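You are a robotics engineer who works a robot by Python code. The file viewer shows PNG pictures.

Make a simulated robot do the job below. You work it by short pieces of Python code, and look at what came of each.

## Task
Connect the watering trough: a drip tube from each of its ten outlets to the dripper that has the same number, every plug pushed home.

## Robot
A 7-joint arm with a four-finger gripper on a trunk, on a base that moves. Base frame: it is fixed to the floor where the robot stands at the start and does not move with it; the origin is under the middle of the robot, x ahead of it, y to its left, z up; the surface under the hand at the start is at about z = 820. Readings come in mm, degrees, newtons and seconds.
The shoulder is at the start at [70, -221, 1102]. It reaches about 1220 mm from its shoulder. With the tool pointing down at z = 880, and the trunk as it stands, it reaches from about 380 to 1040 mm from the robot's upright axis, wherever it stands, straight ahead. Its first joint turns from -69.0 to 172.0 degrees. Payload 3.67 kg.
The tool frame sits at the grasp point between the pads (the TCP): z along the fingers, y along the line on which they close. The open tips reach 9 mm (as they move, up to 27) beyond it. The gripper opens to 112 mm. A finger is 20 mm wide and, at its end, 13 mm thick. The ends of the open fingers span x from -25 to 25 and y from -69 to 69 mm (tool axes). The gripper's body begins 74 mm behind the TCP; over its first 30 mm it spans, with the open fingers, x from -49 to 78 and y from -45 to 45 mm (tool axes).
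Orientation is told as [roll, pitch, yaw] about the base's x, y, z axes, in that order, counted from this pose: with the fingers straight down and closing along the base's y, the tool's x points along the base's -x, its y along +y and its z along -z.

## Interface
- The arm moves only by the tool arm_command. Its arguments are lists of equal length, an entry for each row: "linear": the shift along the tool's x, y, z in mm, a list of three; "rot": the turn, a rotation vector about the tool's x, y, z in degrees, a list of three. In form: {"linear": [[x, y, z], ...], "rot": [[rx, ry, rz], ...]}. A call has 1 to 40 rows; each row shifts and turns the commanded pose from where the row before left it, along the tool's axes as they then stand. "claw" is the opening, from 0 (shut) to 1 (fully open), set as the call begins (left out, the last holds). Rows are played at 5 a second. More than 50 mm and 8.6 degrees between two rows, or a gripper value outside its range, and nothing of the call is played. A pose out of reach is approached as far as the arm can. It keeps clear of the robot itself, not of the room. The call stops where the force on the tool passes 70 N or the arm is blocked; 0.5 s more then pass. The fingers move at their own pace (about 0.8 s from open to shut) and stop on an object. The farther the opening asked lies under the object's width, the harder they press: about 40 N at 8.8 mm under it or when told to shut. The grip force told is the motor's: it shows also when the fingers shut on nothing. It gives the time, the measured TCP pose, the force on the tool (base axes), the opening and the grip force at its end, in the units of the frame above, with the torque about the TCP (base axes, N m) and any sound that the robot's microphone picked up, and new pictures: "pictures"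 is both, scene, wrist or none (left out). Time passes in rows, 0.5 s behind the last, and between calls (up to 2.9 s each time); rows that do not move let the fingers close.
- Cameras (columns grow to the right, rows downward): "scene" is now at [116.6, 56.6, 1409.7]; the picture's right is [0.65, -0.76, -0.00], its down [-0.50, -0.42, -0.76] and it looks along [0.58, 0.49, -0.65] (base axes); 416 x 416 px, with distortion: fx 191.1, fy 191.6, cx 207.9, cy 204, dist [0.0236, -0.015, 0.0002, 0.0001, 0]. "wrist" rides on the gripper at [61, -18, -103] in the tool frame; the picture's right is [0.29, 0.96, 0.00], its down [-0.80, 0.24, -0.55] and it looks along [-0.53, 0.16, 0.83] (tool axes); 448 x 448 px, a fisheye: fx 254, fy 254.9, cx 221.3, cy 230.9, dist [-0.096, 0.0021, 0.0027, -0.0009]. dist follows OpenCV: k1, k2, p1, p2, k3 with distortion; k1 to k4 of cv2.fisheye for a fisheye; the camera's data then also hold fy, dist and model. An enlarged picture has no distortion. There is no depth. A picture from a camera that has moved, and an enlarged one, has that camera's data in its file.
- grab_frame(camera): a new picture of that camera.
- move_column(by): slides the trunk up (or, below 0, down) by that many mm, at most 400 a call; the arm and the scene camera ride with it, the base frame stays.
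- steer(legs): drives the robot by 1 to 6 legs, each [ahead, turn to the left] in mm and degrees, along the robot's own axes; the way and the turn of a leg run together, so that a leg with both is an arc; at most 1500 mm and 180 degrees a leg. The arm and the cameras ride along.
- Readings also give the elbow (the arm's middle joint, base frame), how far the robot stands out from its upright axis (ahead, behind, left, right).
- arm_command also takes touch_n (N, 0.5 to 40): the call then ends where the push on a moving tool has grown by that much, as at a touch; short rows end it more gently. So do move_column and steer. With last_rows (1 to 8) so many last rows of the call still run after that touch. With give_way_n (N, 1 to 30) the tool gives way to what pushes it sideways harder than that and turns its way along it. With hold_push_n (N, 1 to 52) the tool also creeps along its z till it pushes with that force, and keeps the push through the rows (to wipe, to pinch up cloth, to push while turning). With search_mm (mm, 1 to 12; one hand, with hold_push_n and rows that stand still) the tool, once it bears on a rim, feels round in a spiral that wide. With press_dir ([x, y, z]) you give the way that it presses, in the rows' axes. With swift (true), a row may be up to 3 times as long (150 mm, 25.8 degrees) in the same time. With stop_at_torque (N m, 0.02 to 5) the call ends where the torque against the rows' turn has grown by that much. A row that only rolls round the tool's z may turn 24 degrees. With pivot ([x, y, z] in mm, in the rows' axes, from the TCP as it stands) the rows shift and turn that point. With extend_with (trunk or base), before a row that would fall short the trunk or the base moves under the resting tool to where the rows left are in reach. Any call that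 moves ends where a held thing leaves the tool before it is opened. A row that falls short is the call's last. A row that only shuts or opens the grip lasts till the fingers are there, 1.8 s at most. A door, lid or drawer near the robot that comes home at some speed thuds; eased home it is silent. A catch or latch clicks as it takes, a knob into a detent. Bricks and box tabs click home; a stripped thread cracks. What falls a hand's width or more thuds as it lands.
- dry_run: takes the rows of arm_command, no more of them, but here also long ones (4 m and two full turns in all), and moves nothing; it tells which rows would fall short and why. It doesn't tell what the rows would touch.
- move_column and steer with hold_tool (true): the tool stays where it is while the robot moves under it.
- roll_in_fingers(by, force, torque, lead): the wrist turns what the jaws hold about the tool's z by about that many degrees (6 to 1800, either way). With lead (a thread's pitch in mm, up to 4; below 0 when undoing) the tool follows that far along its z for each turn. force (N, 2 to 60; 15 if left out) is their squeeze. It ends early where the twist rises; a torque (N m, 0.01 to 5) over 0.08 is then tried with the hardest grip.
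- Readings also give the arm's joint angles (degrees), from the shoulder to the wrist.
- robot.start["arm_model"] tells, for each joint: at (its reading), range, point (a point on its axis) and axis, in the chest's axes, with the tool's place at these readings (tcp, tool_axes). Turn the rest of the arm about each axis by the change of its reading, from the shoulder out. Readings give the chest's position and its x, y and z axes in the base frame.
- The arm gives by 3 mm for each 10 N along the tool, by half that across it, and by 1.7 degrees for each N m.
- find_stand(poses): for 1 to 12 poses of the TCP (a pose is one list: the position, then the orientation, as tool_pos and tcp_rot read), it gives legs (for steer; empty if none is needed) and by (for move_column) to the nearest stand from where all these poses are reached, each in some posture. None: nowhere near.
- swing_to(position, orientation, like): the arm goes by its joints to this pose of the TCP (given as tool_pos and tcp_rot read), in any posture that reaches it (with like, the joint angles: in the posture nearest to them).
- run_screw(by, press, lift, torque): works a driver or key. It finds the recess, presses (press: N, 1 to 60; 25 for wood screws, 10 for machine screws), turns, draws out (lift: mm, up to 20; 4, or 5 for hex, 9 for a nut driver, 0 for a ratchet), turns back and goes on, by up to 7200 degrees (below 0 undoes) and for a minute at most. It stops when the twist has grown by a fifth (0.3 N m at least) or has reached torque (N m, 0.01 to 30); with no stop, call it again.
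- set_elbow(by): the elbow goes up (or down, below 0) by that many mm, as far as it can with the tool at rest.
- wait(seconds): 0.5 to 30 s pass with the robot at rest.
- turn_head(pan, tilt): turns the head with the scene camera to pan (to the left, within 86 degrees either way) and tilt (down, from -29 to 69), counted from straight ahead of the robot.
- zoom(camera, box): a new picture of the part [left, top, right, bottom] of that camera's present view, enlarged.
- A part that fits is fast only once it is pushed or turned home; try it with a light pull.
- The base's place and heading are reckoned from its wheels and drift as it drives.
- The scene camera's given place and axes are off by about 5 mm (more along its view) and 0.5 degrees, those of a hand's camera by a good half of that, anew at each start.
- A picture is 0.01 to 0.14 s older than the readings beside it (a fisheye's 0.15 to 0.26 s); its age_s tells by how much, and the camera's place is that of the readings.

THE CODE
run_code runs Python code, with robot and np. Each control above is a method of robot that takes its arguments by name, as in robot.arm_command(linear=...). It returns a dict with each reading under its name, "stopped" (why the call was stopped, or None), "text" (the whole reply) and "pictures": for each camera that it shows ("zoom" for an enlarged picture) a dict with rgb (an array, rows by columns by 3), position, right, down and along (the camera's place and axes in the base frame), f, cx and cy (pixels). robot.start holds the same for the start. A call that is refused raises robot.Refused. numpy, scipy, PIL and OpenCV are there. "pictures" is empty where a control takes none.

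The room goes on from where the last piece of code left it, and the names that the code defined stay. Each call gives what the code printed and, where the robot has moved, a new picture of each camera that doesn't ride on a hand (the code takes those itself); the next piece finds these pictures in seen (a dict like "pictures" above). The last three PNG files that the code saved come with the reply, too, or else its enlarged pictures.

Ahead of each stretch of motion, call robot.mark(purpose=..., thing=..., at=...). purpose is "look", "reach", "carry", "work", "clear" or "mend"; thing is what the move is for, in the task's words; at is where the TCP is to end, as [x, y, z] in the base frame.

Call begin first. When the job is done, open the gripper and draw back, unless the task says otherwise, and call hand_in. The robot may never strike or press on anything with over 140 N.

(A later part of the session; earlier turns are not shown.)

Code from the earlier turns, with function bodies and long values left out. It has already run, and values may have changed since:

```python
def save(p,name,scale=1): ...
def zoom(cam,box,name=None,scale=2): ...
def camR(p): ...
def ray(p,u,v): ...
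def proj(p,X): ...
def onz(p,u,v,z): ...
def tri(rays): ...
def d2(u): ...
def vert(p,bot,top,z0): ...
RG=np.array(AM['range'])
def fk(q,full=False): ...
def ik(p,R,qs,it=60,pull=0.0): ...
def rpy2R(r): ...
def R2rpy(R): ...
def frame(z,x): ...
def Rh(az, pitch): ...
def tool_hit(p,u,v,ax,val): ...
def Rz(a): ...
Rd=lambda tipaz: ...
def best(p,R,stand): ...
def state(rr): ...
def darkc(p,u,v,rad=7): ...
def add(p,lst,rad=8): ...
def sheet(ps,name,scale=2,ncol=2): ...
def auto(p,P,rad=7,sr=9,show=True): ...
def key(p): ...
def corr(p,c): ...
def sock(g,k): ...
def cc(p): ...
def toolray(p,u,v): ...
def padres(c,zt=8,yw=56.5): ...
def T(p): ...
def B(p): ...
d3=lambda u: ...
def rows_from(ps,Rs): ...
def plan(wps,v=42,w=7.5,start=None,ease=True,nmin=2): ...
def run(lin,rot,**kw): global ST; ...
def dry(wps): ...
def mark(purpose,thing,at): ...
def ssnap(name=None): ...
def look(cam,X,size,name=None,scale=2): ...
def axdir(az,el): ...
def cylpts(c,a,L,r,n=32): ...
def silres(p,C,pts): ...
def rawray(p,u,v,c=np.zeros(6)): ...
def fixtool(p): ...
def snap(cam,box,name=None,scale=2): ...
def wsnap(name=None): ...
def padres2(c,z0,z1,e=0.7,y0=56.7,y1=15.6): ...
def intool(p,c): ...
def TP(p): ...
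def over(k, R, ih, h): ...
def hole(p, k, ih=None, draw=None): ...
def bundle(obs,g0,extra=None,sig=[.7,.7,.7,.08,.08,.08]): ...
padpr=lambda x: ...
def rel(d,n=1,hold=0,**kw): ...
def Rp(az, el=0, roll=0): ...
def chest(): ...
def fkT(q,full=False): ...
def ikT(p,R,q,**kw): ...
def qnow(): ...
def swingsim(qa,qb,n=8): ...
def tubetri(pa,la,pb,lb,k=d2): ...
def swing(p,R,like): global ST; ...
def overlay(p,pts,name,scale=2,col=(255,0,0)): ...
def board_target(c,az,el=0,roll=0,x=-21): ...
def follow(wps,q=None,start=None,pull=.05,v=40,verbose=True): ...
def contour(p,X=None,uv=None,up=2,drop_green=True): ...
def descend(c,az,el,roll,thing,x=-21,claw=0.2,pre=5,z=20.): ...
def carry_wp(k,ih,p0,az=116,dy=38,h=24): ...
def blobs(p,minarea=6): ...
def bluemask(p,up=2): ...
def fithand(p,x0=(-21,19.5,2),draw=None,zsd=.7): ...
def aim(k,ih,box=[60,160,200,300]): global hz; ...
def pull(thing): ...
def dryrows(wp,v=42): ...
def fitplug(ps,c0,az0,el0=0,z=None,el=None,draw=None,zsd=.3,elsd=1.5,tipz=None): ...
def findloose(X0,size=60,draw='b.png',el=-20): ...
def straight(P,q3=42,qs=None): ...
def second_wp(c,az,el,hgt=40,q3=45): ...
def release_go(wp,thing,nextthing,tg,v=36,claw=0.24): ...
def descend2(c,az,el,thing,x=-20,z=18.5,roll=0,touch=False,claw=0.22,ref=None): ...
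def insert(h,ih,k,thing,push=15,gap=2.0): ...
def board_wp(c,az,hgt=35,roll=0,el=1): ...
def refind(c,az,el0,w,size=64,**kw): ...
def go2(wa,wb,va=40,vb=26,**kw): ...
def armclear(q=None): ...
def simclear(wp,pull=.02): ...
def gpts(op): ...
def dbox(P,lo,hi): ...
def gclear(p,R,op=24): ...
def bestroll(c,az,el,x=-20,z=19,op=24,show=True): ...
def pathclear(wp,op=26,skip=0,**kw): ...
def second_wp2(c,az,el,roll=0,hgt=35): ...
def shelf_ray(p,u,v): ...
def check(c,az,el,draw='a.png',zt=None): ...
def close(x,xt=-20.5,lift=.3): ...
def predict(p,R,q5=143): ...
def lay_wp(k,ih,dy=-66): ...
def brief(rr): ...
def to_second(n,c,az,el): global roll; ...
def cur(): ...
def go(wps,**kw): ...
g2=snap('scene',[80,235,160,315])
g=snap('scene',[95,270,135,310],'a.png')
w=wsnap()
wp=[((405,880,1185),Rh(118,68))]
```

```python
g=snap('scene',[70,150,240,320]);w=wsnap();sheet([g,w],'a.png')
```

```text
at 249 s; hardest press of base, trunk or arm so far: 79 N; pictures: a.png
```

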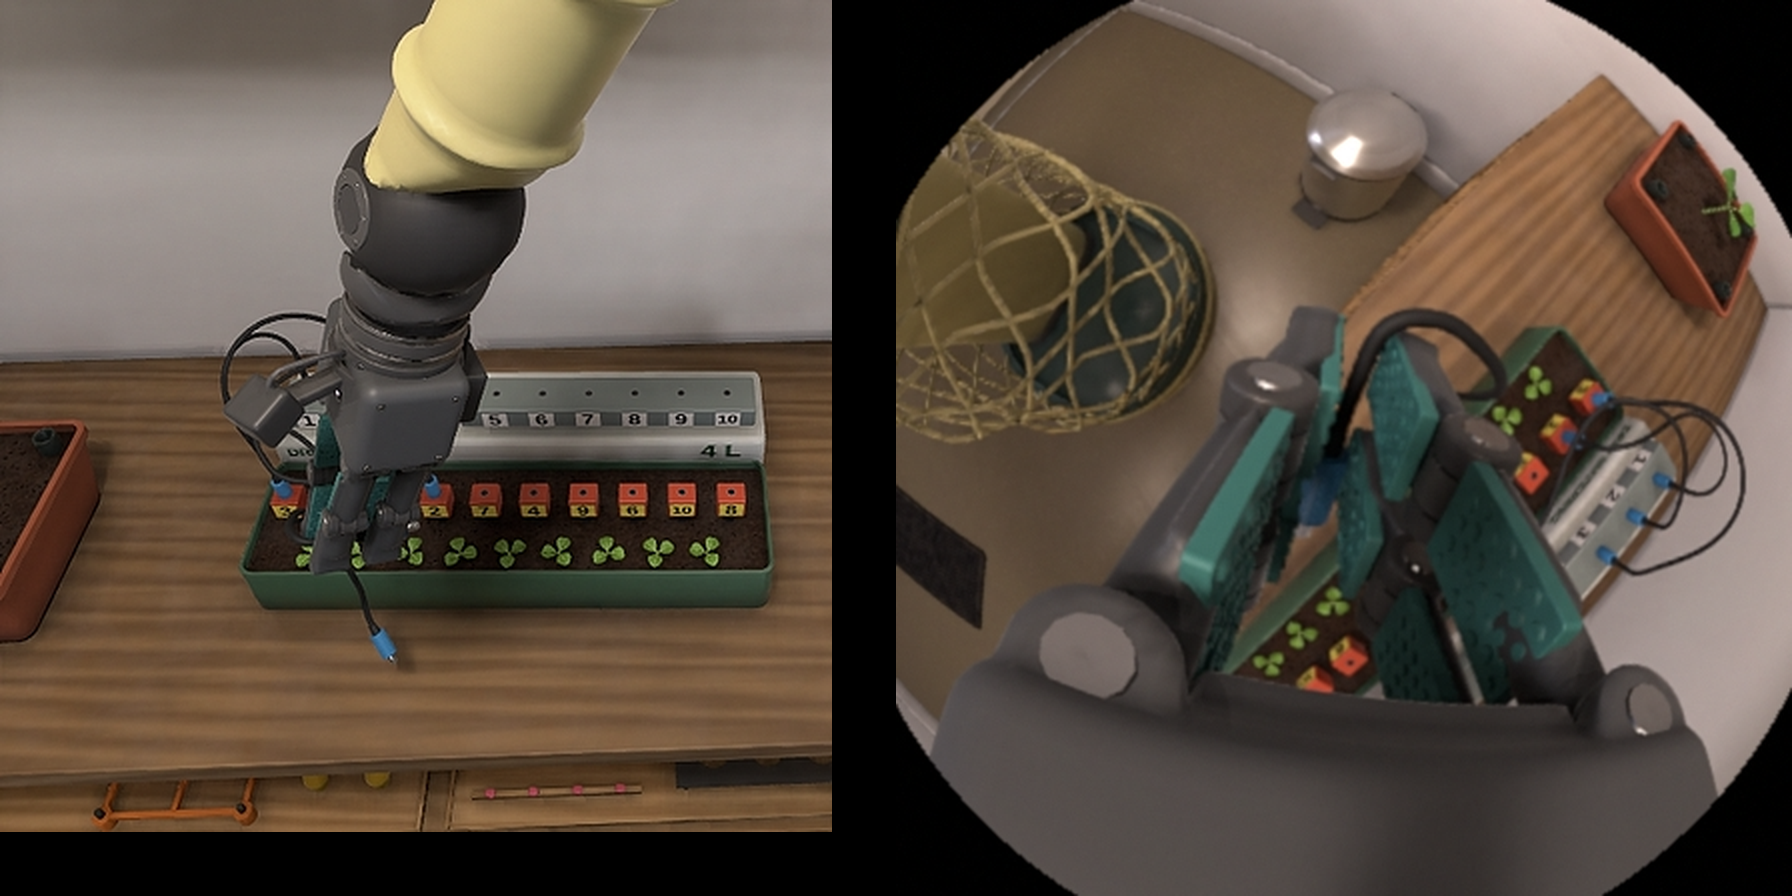

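```python
g=snap('scene',[118,240,168,290]);w=snap('wrist',[200,130,330,260]);sheet([g,w],'a.png')
```

```text
at 251 s; hardest press of base, trunk or arm so far: 79 N; pictures: a.png
```

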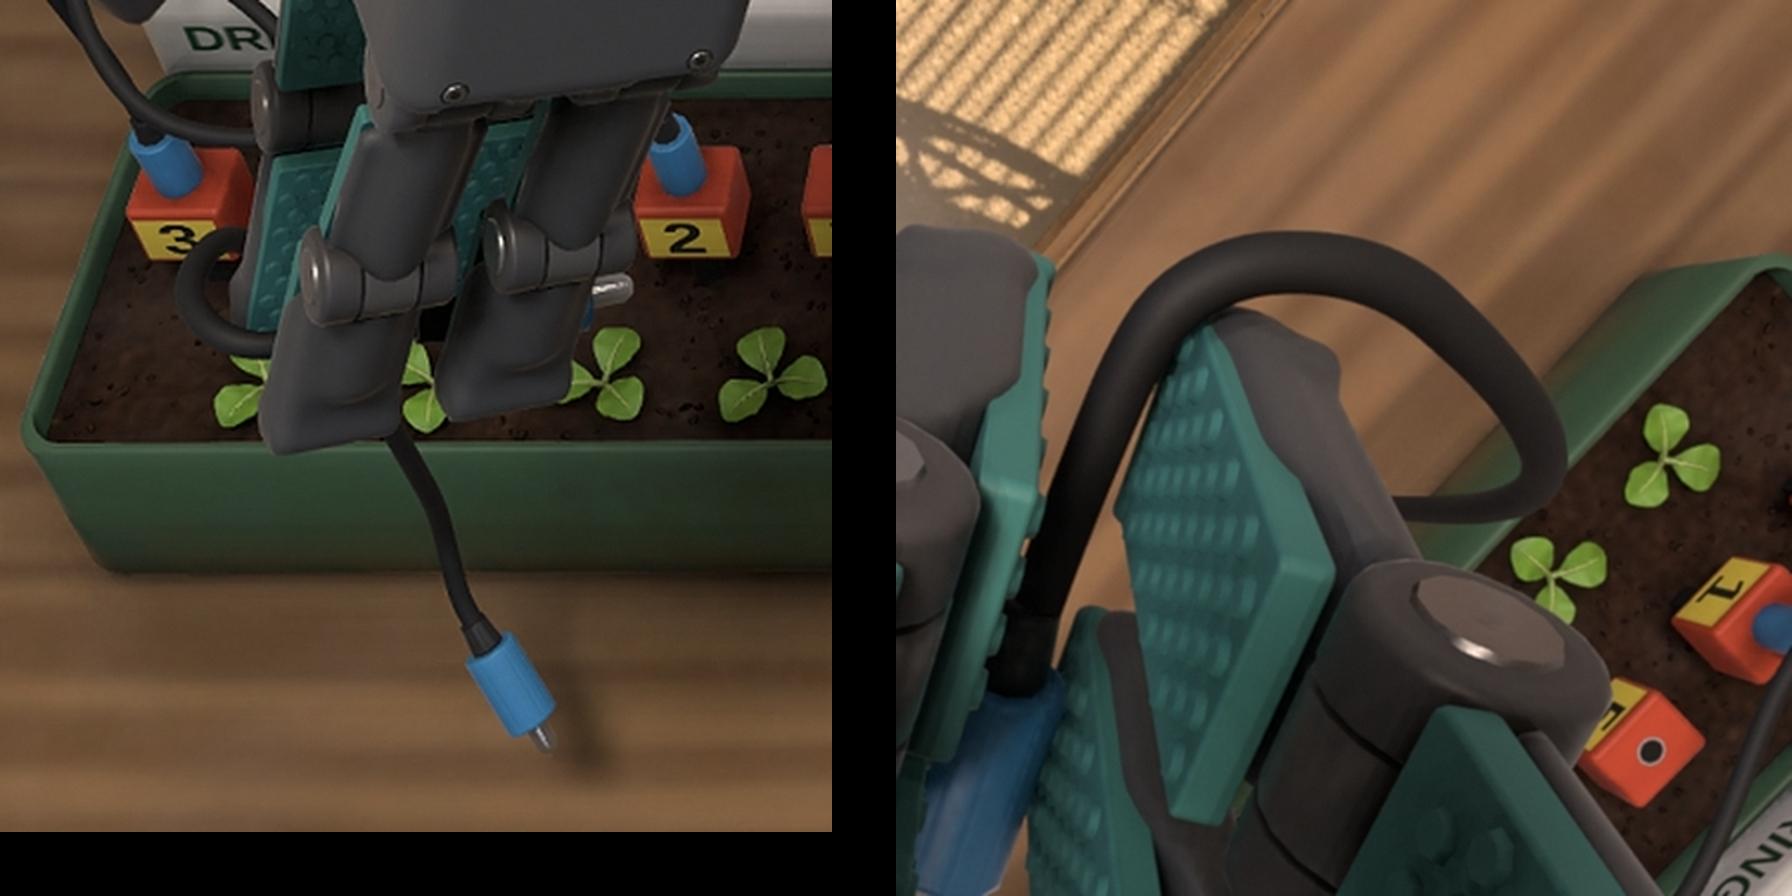

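```python
hh=snap('wrist',[185,210,245,270]);ih=fithand(hh,x0=(-22.3,19.3,-0.9),draw='a.png')
g=look('scene',np.array([478,885,835.]),40);uv=max(blobs(g,60),key=lambda b:b[1])[0];print(T(onz(cc(g),*uv,845)))
R=Rh(17,ih[2]);hv=over('d6',R,ih,24)
wa=[((440,790,1200),Rh(75,68)),((452,725,1190),Rh(38,66))]
wb=[((470,755,1110),Rh(32,50)),((520,790,1040),Rh(24,22)),(hv+[-15,-3,22],Rh(18,3)),(hv,R)]
dryrows(wa+wb);pathclear(wa+wb,op=13);simclear(wa+wb,pull=0)
```

```text
in hand x,z,pitch,y [-22.2  19.3  -0.8   0.1] med 0.57 88
[493.9 955.5 845. ]
23 would fall short: row 10, 11, 12, 13, 14, 15, 16, 17, 18, 19, 20, 21, 22 (row 10: joint 4 at its end (1 is at the shoulder); short by 15.0 mm and 7.0 degrees; another posture of the arm reaches the last pose; with extend_with the robot looks for a place from which the rows are in reach)
path clearance bench,trough,drippers [112.4  55.1   9.1] [55 55 55] 56
[148.   2.  35. 130.   7. -18. 100.] 0 elbow [ 363.6  538.5 1793.6] wrist [ 444.7  796.1 1395. ] forearm axis to manifold 506.0 drippers 490.0 bench 565.0
[153.   4.  30. 135.  15. -10. 109.] 0 elbow [ 330.6  516.7 1816.7] wrist [ 433.1  741.2 1403.4] forearm axis to manifold 519.0 drippers 501.0 bench 573.0
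[157.   3.  25. 140.  24.  -2. 119.] 0 elbow [ 301.5  510.8 1832.6] wrist [ 413.3  701.2 1404.8] forearm axis to manifold 530.0 drippers 509.0 bench 575.0
[159.   3.  23. 144.  33.   7. 128.] 21 elbow [ 287.5  504.3 1839.6] wrist [ 397.   672.1 1401.9] forearm axis to manifold 535.0 drippers 512.0 bench 572.0
[143.  10.  29. 144.  31.  39. 138.] 66 elbow [ 414.6  475.2 1758.8] wrist [ 387.   687.6 1327.6] forearm axis to manifold 480.0 drippers 448.0 bench 498.0
[121.   6.  30. 144.  13.  77. 150.] 3 elbow [ 533.6  533.4 1601.7] wrist [ 334.5  692.3 1193.2] forearm axis to manifold 423.0 drippers 367.0 bench 363.0
[107.   0.  27. 134.   5. 102. 155.] 0 elbow [ 566.   597.1 1482.2] wrist [ 338.4  723.5 1077.3] forearm axis to manifold 360.0 drippers 290.0 bench 247.0
[ 97.  -4.  24. 121.   1. 114. 157.] 0 elbow [ 569.5  630.  1399.7] wrist [370.1 752.3 978.9] forearm axis to manifold 292.0 drippers 218.0 bench 149.0
at 251 s; hardest press of base, trunk or arm so far: 79 N; pictures: scene, a.png
```

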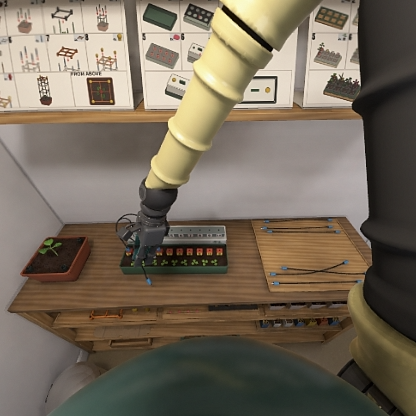

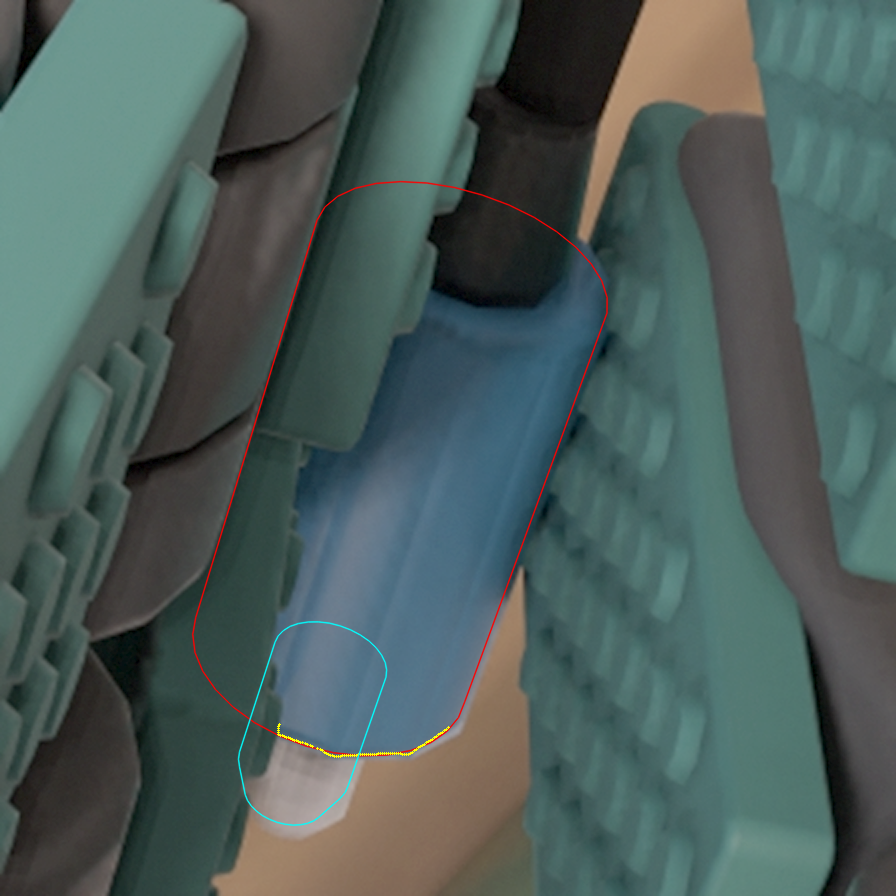

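```python
g=look('scene',np.array([485,945,860.]),24);uv=max(blobs(g,60),key=lambda b:b[1])[0]
for z0 in (860,920):
    X=T(onz(cc(g),*uv,z0));r_=fitplug([g],X,250,-70,draw='a.png');print(r_)
print(fkT(qnow(),True)[2])
```

```text
plug [463.7 935.6 908.9] az,el [224.1 -50.2] off [-0. -0.  1.] med [0.09]
(array([463.7, 935.6, 908.9]), np.float64(224.13359458324112), np.float64(-50.23409967338869))
plug [463.7 935.6 908.9] az,el [224.1 -50.2] off [-0. -0.  1.] med [0.09]
(array([463.7, 935.6, 908.9]), np.float64(224.13358929987706), np.float64(-50.234096739107045))
[[  54.8  560.7 1365.7]
 [  72.3  477.3 1365.7]
 [ 155.1  489.6 1497.3]
 [ 368.7  544.6 1789.1]
 [ 412.1  640.7 1671.6]
 [ 444.8  805.3 1391.6]
 [ 435.   823.4 1340.6]]
at 251 s; hardest press of base, trunk or arm so far: 79 N; pictures: a.png
```

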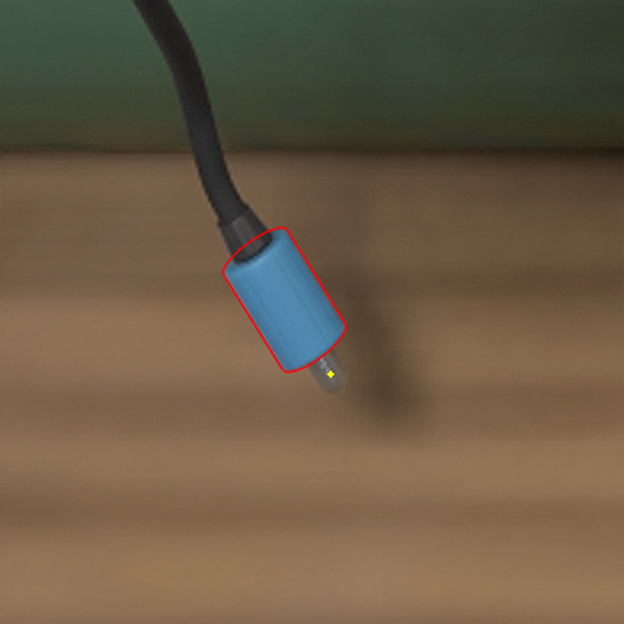

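```python
wa=[((405,890,1183),Rh(65,62)),((425,872,1158),Rh(12,56))]
wb=[((470,838,1090),Rh(12,40)),((525,812,1032),Rh(15,18)),(hv+[-15,-2,22],Rh(17,3)),(hv,R)]
dryrows(wa+wb);pathclear(wa+wb,op=13);simclear(wa+wb,pull=0)
```

```text
25 every row is in reach
path clearance bench,trough,drippers [112.4  55.1   9.1] [60 60 60] 61
[148.   2.  36. 130.   7. -18. 100.] 0 elbow [ 365.7  545.3 1791.1] wrist [ 440.8  804.5 1392.4] forearm axis to manifold 505.0 drippers 488.0 bench 562.0
[150.   0.  36. 134.  18.  -5. 112.] 0 elbow [ 346.9  556.6 1801.5] wrist [ 407.2  794.5 1387.3] forearm axis to manifold 518.0 drippers 495.0 bench 557.0
[152.  -2.  38. 137.  29.   8. 123.] 0 elbow [ 330.   576.1 1807.8] wrist [ 370.5  794.  1380.5] forearm axis to manifold 532.0 drippers 503.0 bench 550.0
[153.  -7.  41. 139.  42.  19. 136.] 0 elbow [ 303.1  614.8 1812.3] wrist [ 332.8  806.8 1371.8] forearm axis to manifold 548.0 drippers 513.0 bench 542.0
[155. -13.  43. 139.  57.  27. 147.] 0 elbow [ 272.7  665.4 1808.5] wrist [ 308.6  828.7 1357. ] forearm axis to manifold 553.0 drippers 513.0 bench 527.0
[150. -19.  41. 139.  55.  42. 165.] 0 elbow [ 295.1  719.4 1769.9] wrist [ 298.3  829.2 1301.2] forearm axis to manifold 520.0 drippers 473.0 bench 471.0
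[124. -16.  30. 138.  33.  81. 172.] 3 elbow [ 454.6  725.6 1618.5] wrist [ 309.6  774.  1161.9] forearm axis to manifold 427.0 drippers 363.0 bench 332.0
[108. -15.  20. 128.  18. 106. 172.] 1 elbow [ 515.3  723.3 1487.7] wrist [ 345.3  751.4 1038.2] forearm axis to manifold 344.0 drippers 266.0 bench 208.0
[102. -15.  16. 121.  14. 112. 172.] 0 elbow [ 526.   724.7 1433.5] wrist [370.1 752.3 978.9] forearm axis to manifold 302.0 drippers 221.0 bench 149.0
at 251 s; hardest press of base, trunk or arm so far: 79 N; pictures: scene
```

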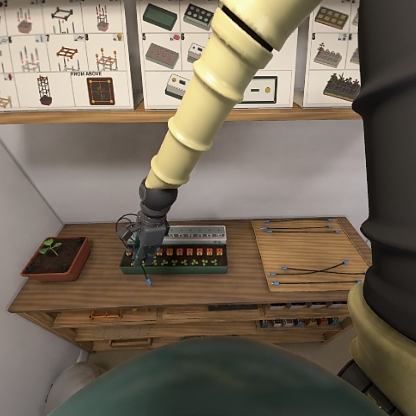

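```python
mark('carry','drip tube 4 to dripper 4',hv)
p1,R1=plan(wa,v=24,w=6);p2,R2=plan(wb,v=24,w=6,start=(p1[-1],R1[-1]));lin,rot=rows_from(np.vstack([p1,p2[1:]]),np.vstack([R1,R2[1:]]));run(lin,rot);armclear();print(hv)
```

```text
t=258.2 pos=[581.6 816.4 980.9] F=[-0.3 -0.6  0.8] w=12.7 q=[95, 1, 27, 120, -4, 114, 152] stop=
elbow [ 580.3  594.3 1379.6] wrist [369.2 752.5 976.8] forearm axis to manifold 288.0 drippers 216.0 bench 147.0
[581.8 817.1 982.1]
at 258 s; hardest press of base, trunk or arm so far: 79 N; pictures: scene
```

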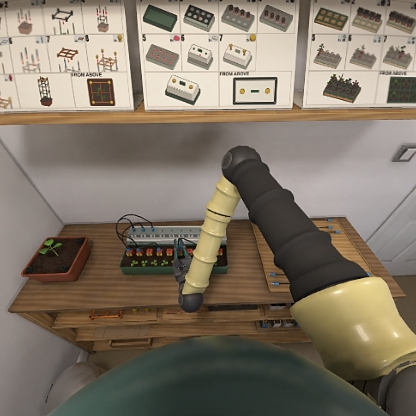

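```python
ih,hl,w,g=aim('d6',ih,[110,190,250,330]);print(RG)
```

```text
in hand x,z,pitch,y [-22.   19.3  -0.7   0.2] med 0.48 61
hole d6 off [-0.23, -0.95] r 3.56 n 37 score 1471 in tool [-56.8  -1.1  18.8]
[[ -66.  170.]
 [ -23.  147.]
 [-147.  147.]
 [   2.  144.]
 [-164.  164.]
 [-115.  115.]
 [-172.  172.]]
at 264 s; hardest press of base, trunk or arm so far: 79 N; pictures: a.png, c.png
```

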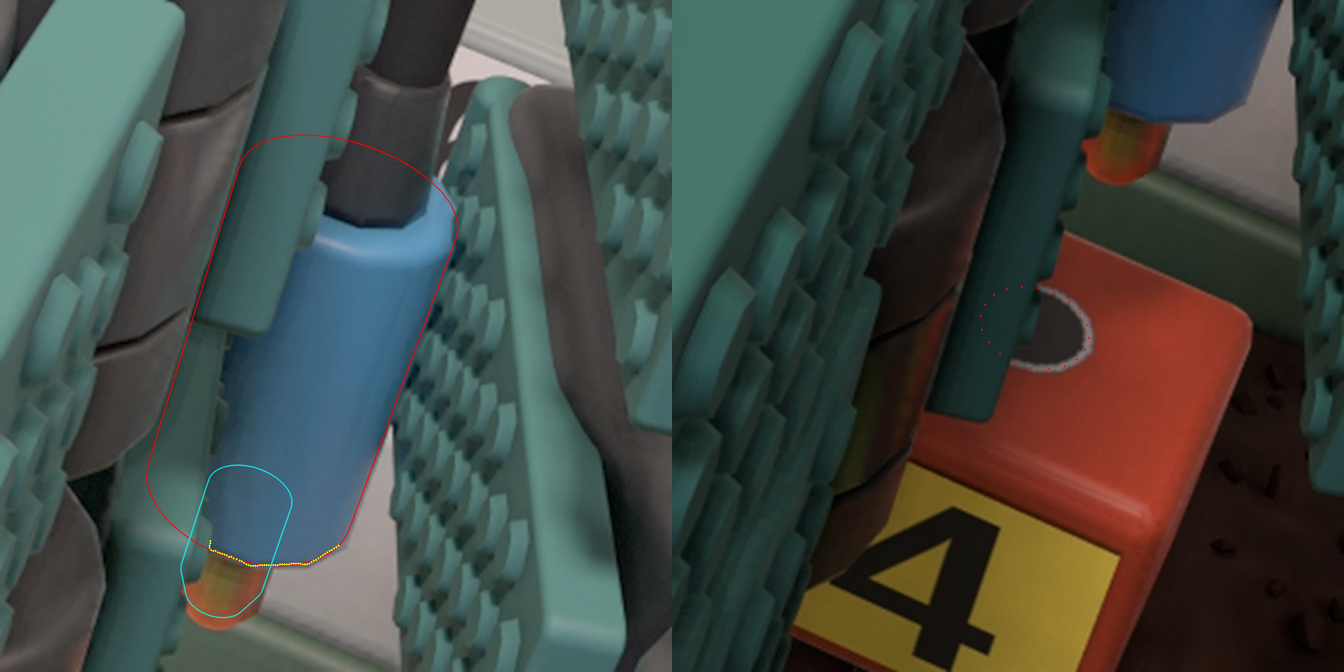

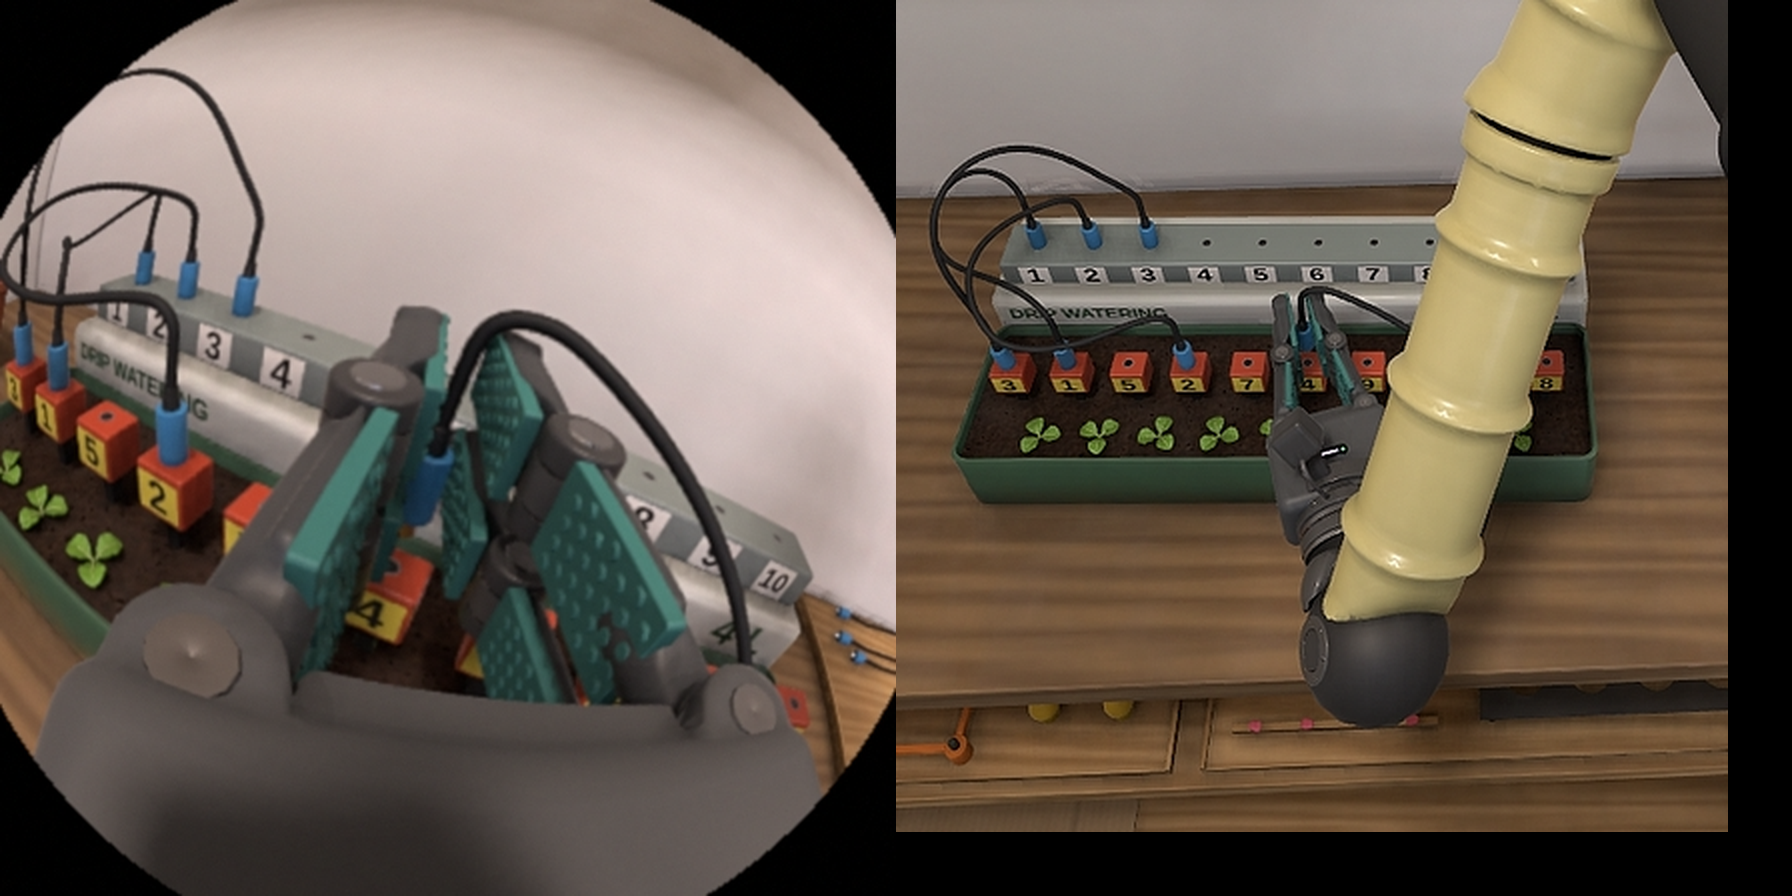

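```python
t_=robot.dry_run(linear=[[-7,-.3,0]]*4+[[-1.4,0,0]]*4,rot=[[0,0,0]]*8)['text'];print(t_)
if t_.startswith('every'): print(insert(hl,ih,'d6','drip tube 4 plug into dripper 4'));armclear()
```

```text
every row is in reach
move [-13.3  -1.1  -0.3]
t=270.9 pos=[581.6 819.6 956.8] F=[-2.3 -3.2  5. ] w=12.7 q=[89, 8, 32, 118, -13, 113, 142] stop=stopped in row 17: the force on the tool changed by as much as
    ['heard: snap']
shoulder over socket [-0.   2.4 -1.1]
t=272.1 pos=[581.7 819.7 957.1] F=[-0.2 -0.8  1.2] w=12.7 q=[89, 8, 32, 118, -13, 113, 142] stop=stopped in row 3: the force on the tool changed by as much as 
True
elbow [ 588.   534.2 1322.3] wrist [368.4 754.  954.6] forearm axis to manifold 270.0 drippers 201.0 bench 125.0
at 272 s; hardest press of base, trunk or arm so far: 79 N; pictures: scene
```

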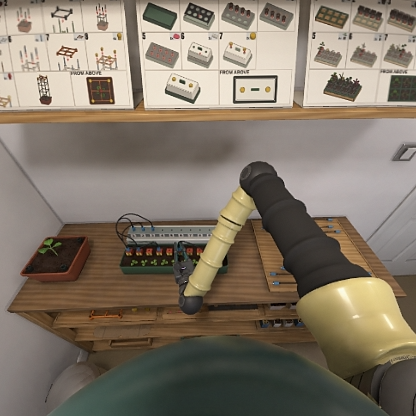

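```python
g=snap('scene',[160,230,240,310]);w=wsnap();sheet([g,w],'a.png')
```

```text
at 272 s; hardest press of base, trunk or arm so far: 79 N; pictures: a.png
```

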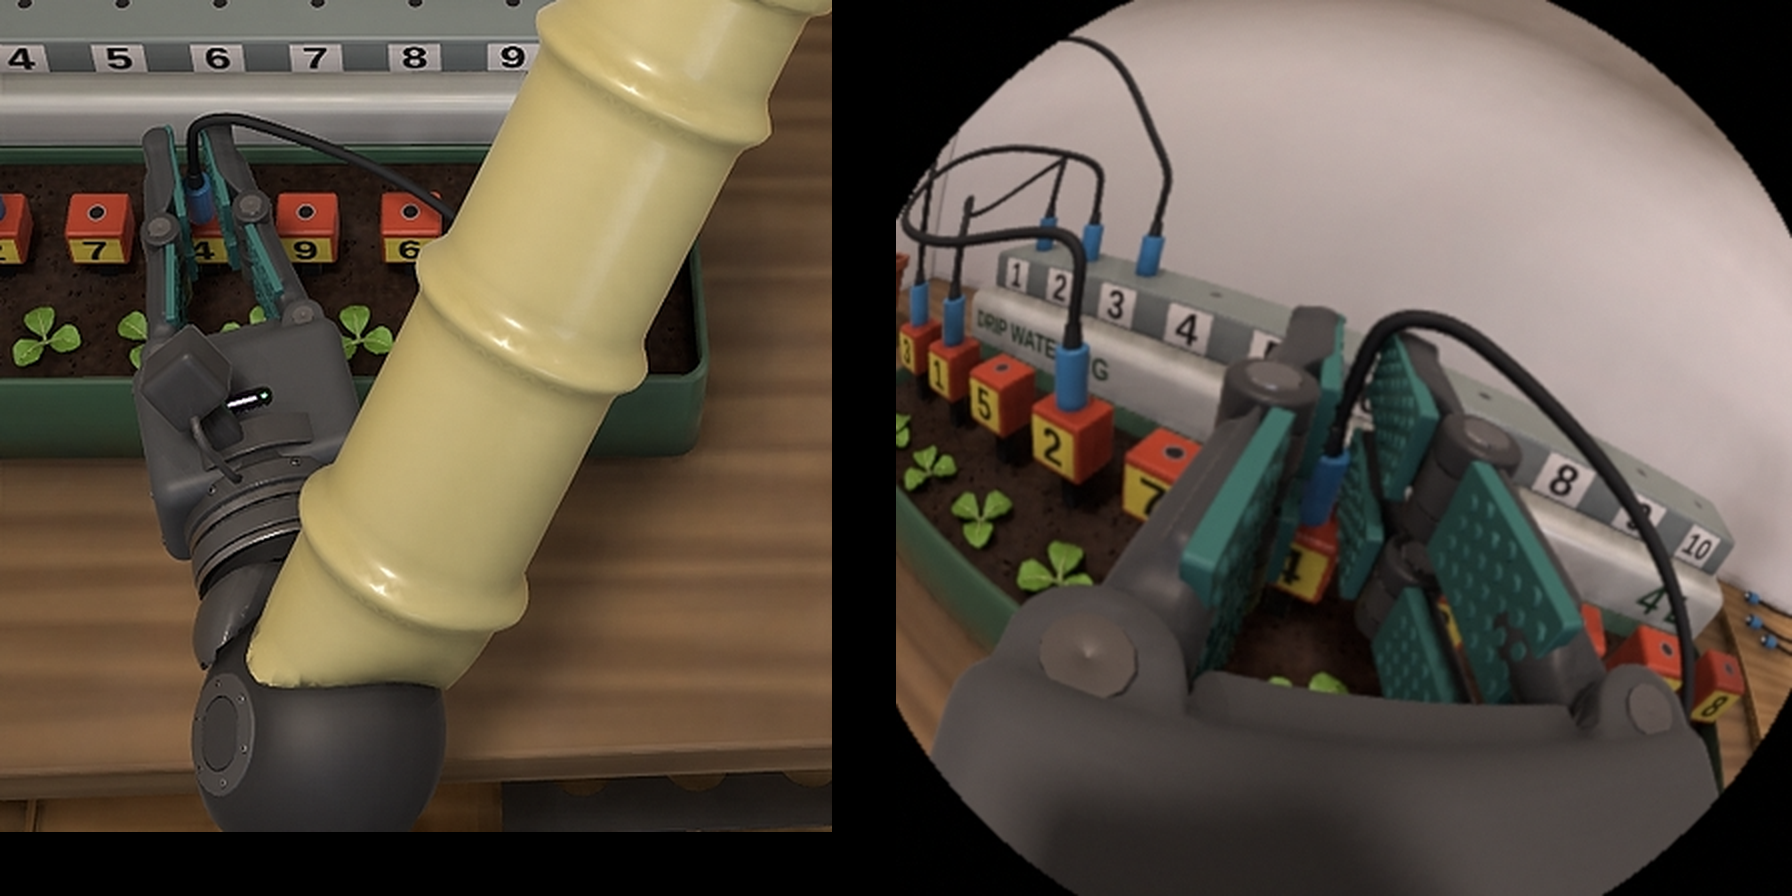

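```python
p0,Rr=cur()
wp=[(p0-Rr[:,2]*25+[0,0,5],Rr),(p0+[-78,-28,45],Rh(22,18)),((470,720,1000),Rh(50,48)),((470,665,975),Rh(75,62))]
dryrows(wp);pathclear(wp);simclear(wp,pull=0)
```

```text
15 every row is in reach
path clearance bench,trough,drippers [ 87.   38.9 -14.8] [0 0 0] 35
[ 88.   8.  32. 120. -13. 115. 142.] 1 elbow [ 587.3  537.1 1317.7] wrist [350.1 749.6 956.6] forearm axis to manifold 280.0 drippers 214.0 bench 127.0
[ 97.  13.  35. 137.  -4. 101. 138.] 0 elbow [ 591.8  485.4 1395.1] wrist [ 308.9  707.5 1075.1] forearm axis to manifold 362.0 drippers 306.0 bench 245.0
[108.  19.  28. 143.  -4.  76. 134.] 0 elbow [ 575.7  431.9 1488.5] wrist [ 333.4  643.3 1130.2] forearm axis to manifold 389.0 drippers 325.0 bench 300.0
[120.  22.  19. 143.  -7.  45. 128.] 0 elbow [ 539.2  393.2 1578.7] wrist [ 387.4  596.2 1169.4] forearm axis to manifold 367.0 drippers 315.0 bench 339.0
[125.  21.  12. 139. -15.  24. 121.] 0 elbow [ 522.2  394.4 1612.9] wrist [ 437.9  566.6 1171.3] forearm axis to manifold 332.0 drippers 291.0 bench 341.0
[125.  20.  12. 138. -16.  22. 121.] 0 elbow [ 521.5  395.8 1614.6] wrist [ 443.1  564.5 1170.5] forearm axis to manifold 328.0 drippers 289.0 bench 341.0
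at 272 s; hardest press of base, trunk or arm so far: 79 N; pictures: scene
```

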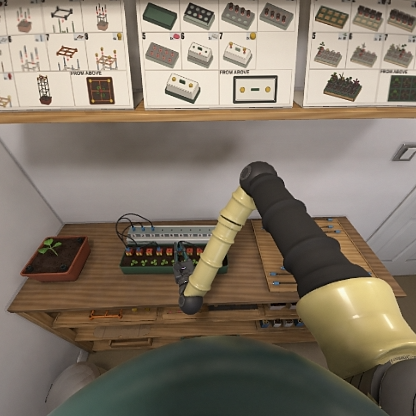

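```python
release_go(wp,'drip tube 4 plug in dripper 4','drip tube 4, outlet plug',wp[-1][0],v=36);armclear()
```

```text
t=272.6 pos=[581.8 818.2 957.1] F=[-0.2 -0.7  0.5] w=27.1 q=[89, 8, 32, 118, -13, 113, 142] stop=
    ['mean force: [-0.07, -0.14, 0.33]']
t=275.9 pos=[470.4 662.8 973.2] F=[0.1 0.2 0.1] w=27.1 q=[125, 20, 12, 138, -16, 21, 121] stop=
elbow [ 521.5  396.1 1614.7] wrist [ 444.4  564.  1170.1] forearm axis to manifold 327.0 drippers 288.0 bench 340.0
at 276 s; hardest press of base, trunk or arm so far: 79 N; pictures: scene
```

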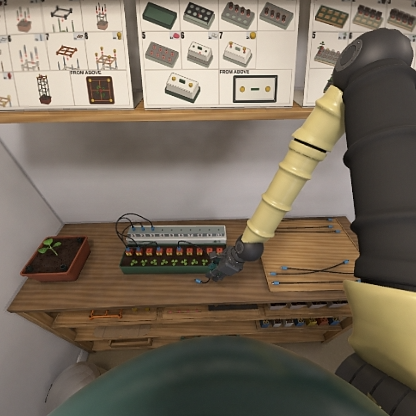

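```python
g=snap('scene',[160,230,240,310]);w=wsnap();sheet([g,w],'a.png')
```

```text
at 276 s; hardest press of base, trunk or arm so far: 79 N; pictures: a.png
```

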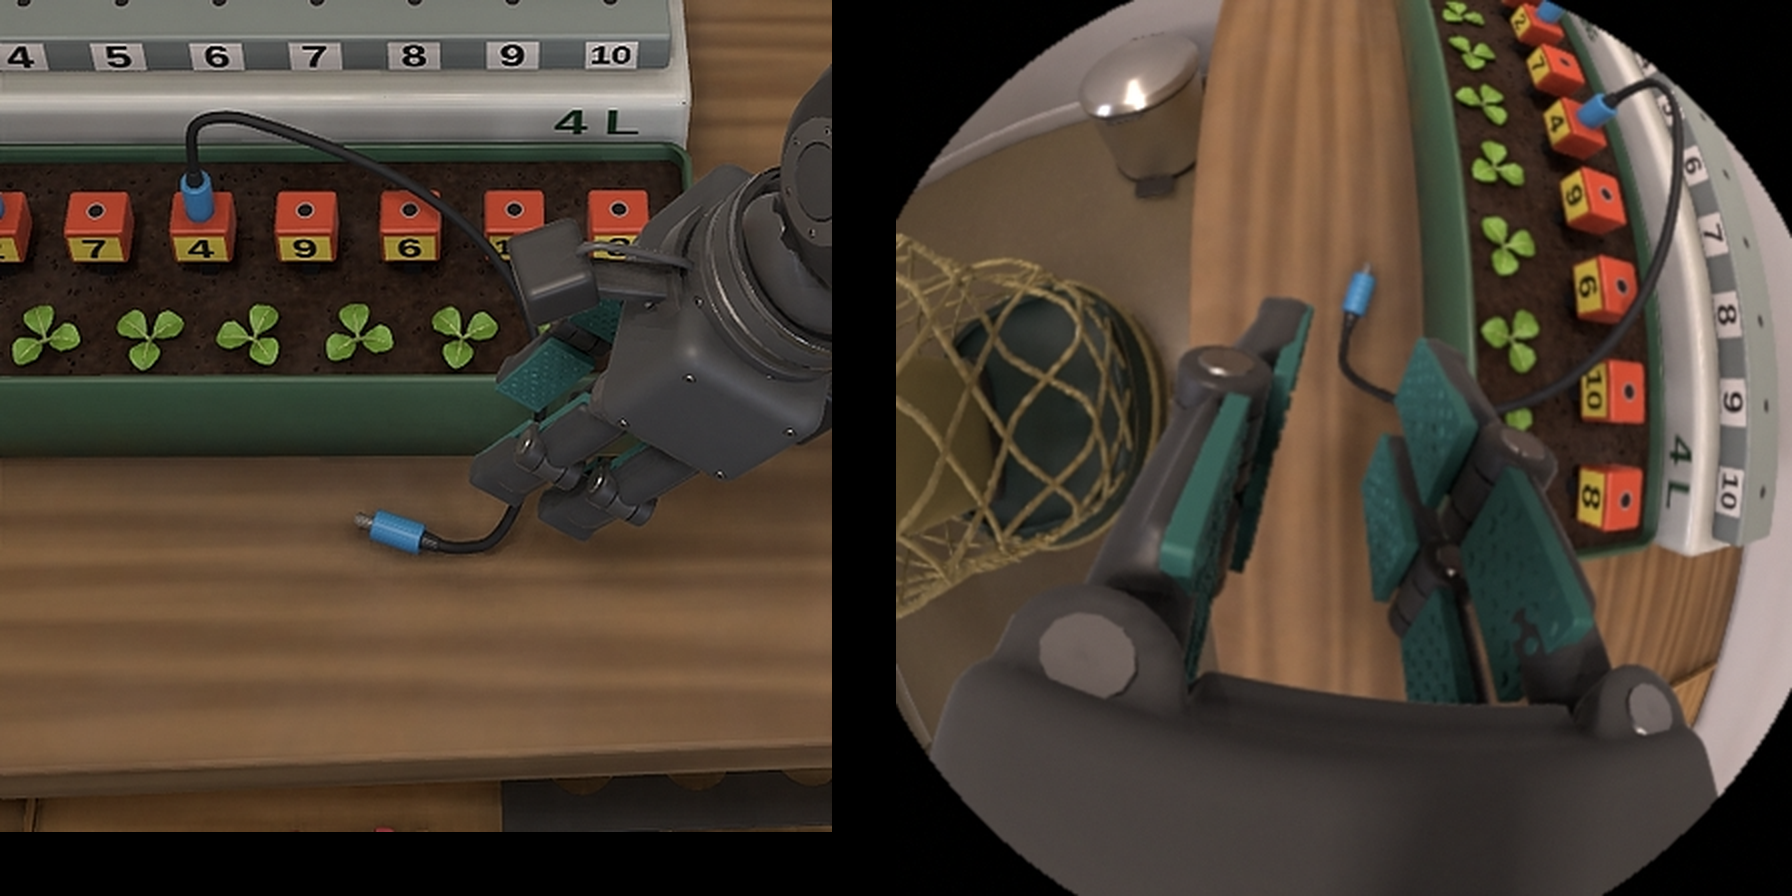

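```python
g=look('scene',np.array([505,745,827.]),30);uv=max(blobs(g,60),key=lambda b:b[1])[0];X=T(onz(cc(g),*uv,826.5));print(X)
h=look('wrist',X,50);c,az,el=fitplug([g,h],X,75,0,draw='a.png',z=826.5,zsd=1,el=0,elsd=3)
R=Rp(az,2);tg=c-R@np.array([-21,0,20.]);hv=tg-R[:,2]*35
p0,Rr=cur();wp=[((488,700,955),Rh(140,78)),((497,718,925),Rh(205,85)),(hv,R)]
dryrows(wp);pathclear(wp,op=37);simclear(wp,pull=0);print(gclear(tg,R,37))
```

```text
[502.1 736.3 826.5]
plug [500.6 735.7 828.6] az,el [71.6 -0.7] off [ 0.9  1.5  1.2  0.  -0.   1. ] med [0.17, 0.27]
27 every row is in reach
path clearance bench,trough,drippers [36.4  5.3 41.5] [61 54 52] 62
[125.  19.  11. 137. -18.  20. 120.] 0 elbow [ 521.6  402.5 1616.7] wrist [ 450.4  566.6 1169.7] forearm axis to manifold 322.0 drippers 284.0 bench 340.0
[126.  15.  12. 133. -26.   8. 113.] 0 elbow [ 519.6  446.9 1629.1] wrist [ 484.9  596.6 1172.9] forearm axis to manifold 298.0 drippers 268.0 bench 343.0
[126.  10.  14. 128. -34.  -2. 105.] 0 elbow [ 518.7  487.9 1632.3] wrist [ 510.5  634.2 1173.6] forearm axis to manifold 283.0 drippers 259.0 bench 344.0
[125.   6.  16. 125. -41. -11.  97.] 0 elbow [ 517.8  526.4 1629.6] wrist [ 523.9  672.9 1171. ] forearm axis to manifold 273.0 drippers 253.0 bench 341.0
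[124.   5.  18. 123. -51. -15.  86.] 0 elbow [ 521.1  542.1 1620.6] wrist [ 526.6  695.6 1164.4] forearm axis to manifold 266.0 drippers 246.0 bench 334.0
[122.   2.  19. 122. -59. -17.  75.] 0 elbow [ 522.3  562.8 1612.4] wrist [ 523.1  715.2 1155.7] forearm axis to manifold 261.0 drippers 238.0 bench 326.0
[122.  -1.  18. 122. -69. -16.  65.] 0 elbow [ 518.8  592.5 1606.8] wrist [ 513.2  725.9 1144.2] forearm axis to manifold 258.0 drippers 230.0 bench 314.0
[122.  -8.  14. 123. -84.  -8.  61.] 0 elbow [ 502.7  647.9 1603.5] wrist [ 501.8  719.7 1127.4] forearm axis to manifold 253.0 drippers 218.0 bench 297.0
[ 118.   -3.   16.  123. -115.  -12.   67.] 0 elbow [ 529.2  610.8 1576.6] wrist [ 491.8  708.3 1106.6] forearm axis to manifold 246.0 drippers 204.0 bench 277.0
[ 118.   -2.   16.  123. -117.  -13.   67.] 0 elbow [ 532.1  606.1 1573.2] wrist [ 490.9  706.7 1104.2] forearm axis to manifold 245.0 drippers 202.0 bench 274.0
[ 1.4  1.4 45.4]
at 276 s; hardest press of base, trunk or arm so far: 79 N; pictures: scene, a.png
```

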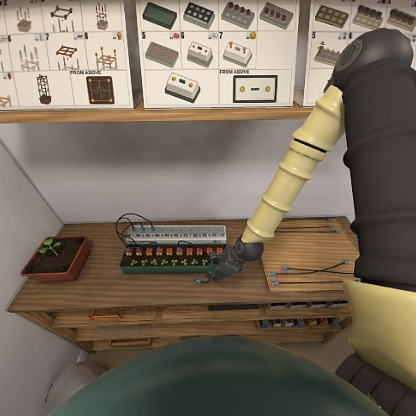

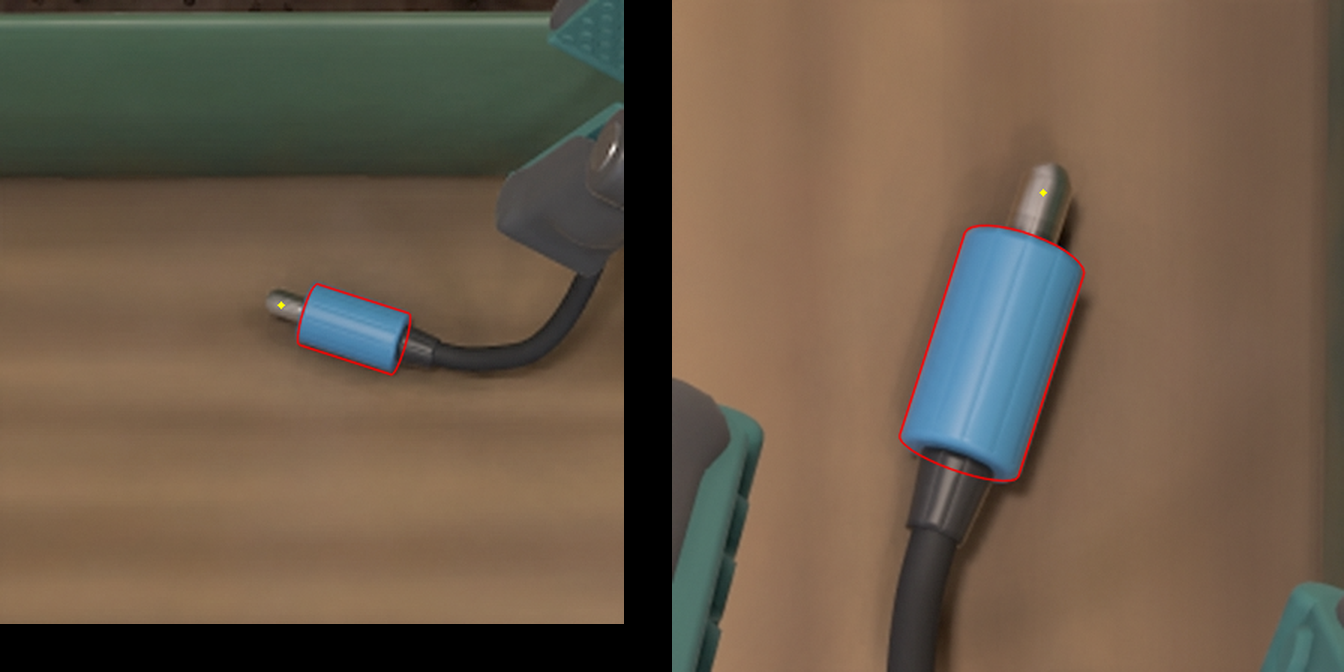

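```python
for ro in (-8,-5,0,5,8):
    R=Rp(az+7,2,ro);tg=c-R@np.array([-21,0,20.]);print(ro,R[:,2],gclear(tg,R,30))
```

```text
-8 [ 0.1  0.  -1. ] [-2.4  9.1 54.1]
-5 [ 0.1  0.  -1. ] [-1.   6.2 51.2]
0 [ 0.  0. -1.] [ 1.4  1.6 44.5]
5 [-0.1  0.1 -1. ] [-1.  -2.8 34.6]
8 [-0.1  0.1 -1. ] [-2.4 -5.2 28.7]
at 276 s; hardest press of base, trunk or arm so far: 79 N; pictures: none, as the robot has not moved
```

```python
roll=-5;R=Rp(az+7,2,roll);tg=c-R@np.array([-21,0,20.]);hv=tg-R[:,2]*35
wp=[((480,700,958),Rh(140,78)),((486,716,930),Rh(205,87)),(hv,R)]
dryrows(wp);cl=pathclear(wp,op=30)
if cl.min()>5:
    mark('reach','drip tube 4, outlet plug',tg);go(wp,v=30,w=8,claw=.27);armclear()
```

```text
28 every row is in reach
path clearance bench,trough,drippers [33.9 13.5 51.3] [64 58 56] 65
t=281.7 pos=[490.1 714.9 884.1] F=[-0.2  0.  -0.4] w=30.4 q=[118, -3, 17, 125, -127, -19, 71] stop=
elbow [ 529.8  611.3 1572.8] wrist [ 469.2  711.5 1105.8] forearm axis to manifold 263.0 drippers 214.0 bench 276.0
at 282 s; hardest press of base, trunk or arm so far: 79 N; pictures: scene
```

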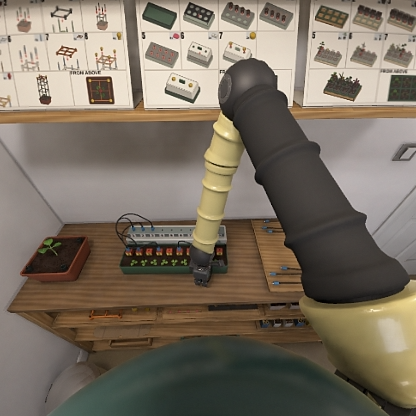

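```python
w=wsnap('b.png');c,az,el=refind(c,az,0,w,z=827,zsd=1,el=-1,elsd=3)
```

```text
plug [501.9 733.8 827.8] az,el [71.9  0. ] off [ 0.  -0.   0.1] med [0.25]
in tool [-16.9  -1.9  56.8] tcp [491.6 716.9 883.7]
at 282 s; hardest press of base, trunk or arm so far: 79 N; pictures: b.png, a.png
```

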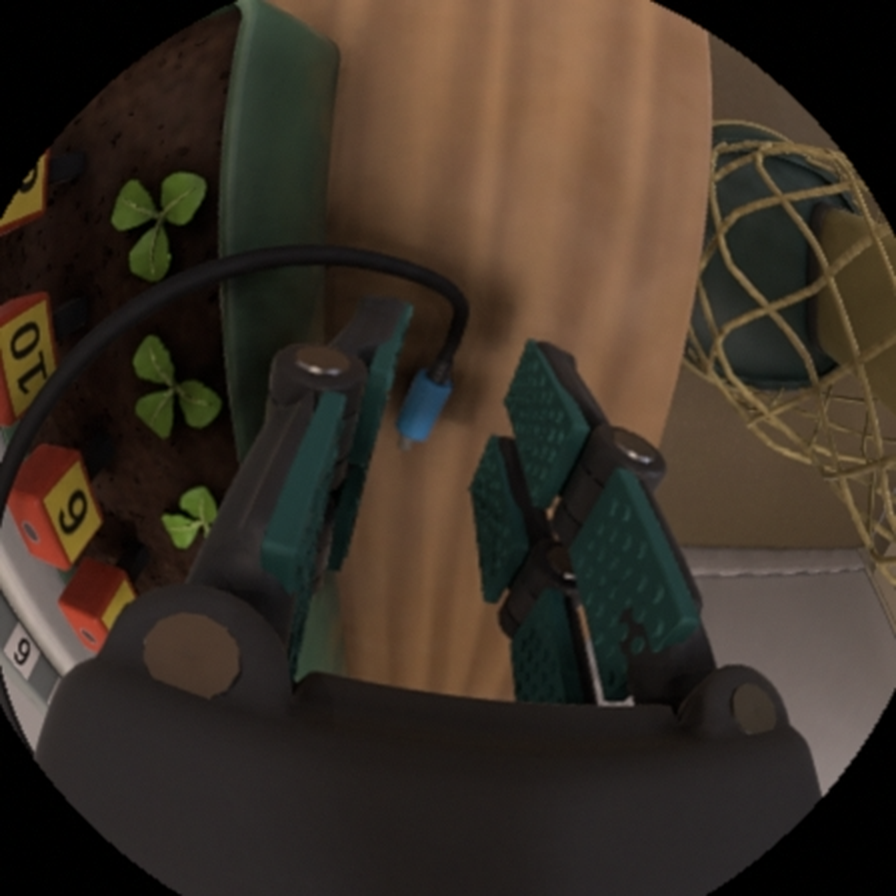

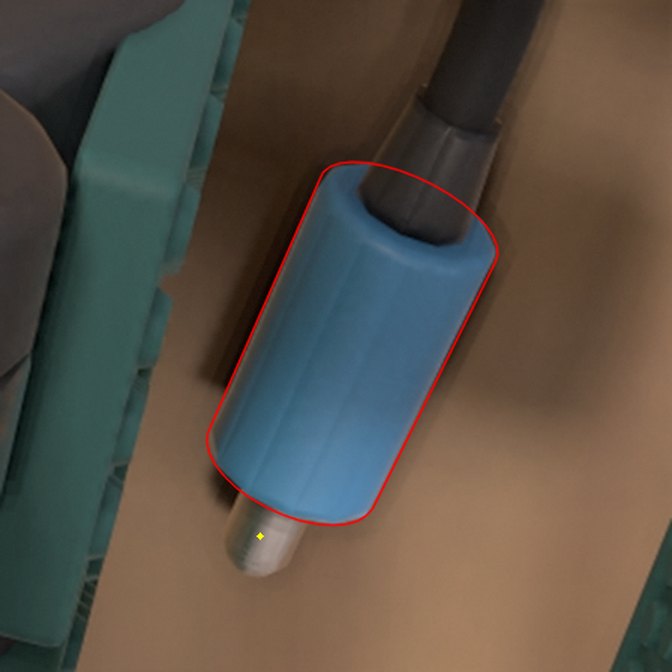

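```python
descend2(c+[0,0,-.7],az+5,2,'drip tube 4, outlet plug',x=-21,z=20,roll=roll,touch=True,claw=.25,ref=TP(w))
```

```text
t=283.0 pos=[494.1 712.2 852.1] F=[-0.4  0.6 -0.6] w=27.8 q=[113, -1, 18, 122, -129, -22, 72] stop=
t=284.1 pos=[493.4 711.2 850.2] F=[-0.4  1.1  1.3] w=27.8 q=[113, -1, 18, 122, -129, -22, 72] stop=stopped in row 3: the force on the tool changed by as much as
at 284 s; hardest press of base, trunk or arm so far: 79 N; pictures: scene
```

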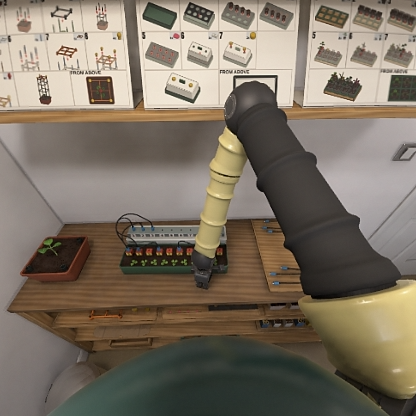

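```python
x=check(c,az,el)
```

```text
plug [501.4 733.  827.7] az,el [67.5 -0.3] off [-0.  0. -0.] med [0.29]
in tool [-21.1   0.7  21.7] pitch 3.0 yaw -9.0 tcp [495.2 712.  848.6]
at 284 s; hardest press of base, trunk or arm so far: 79 N; pictures: a.png
```

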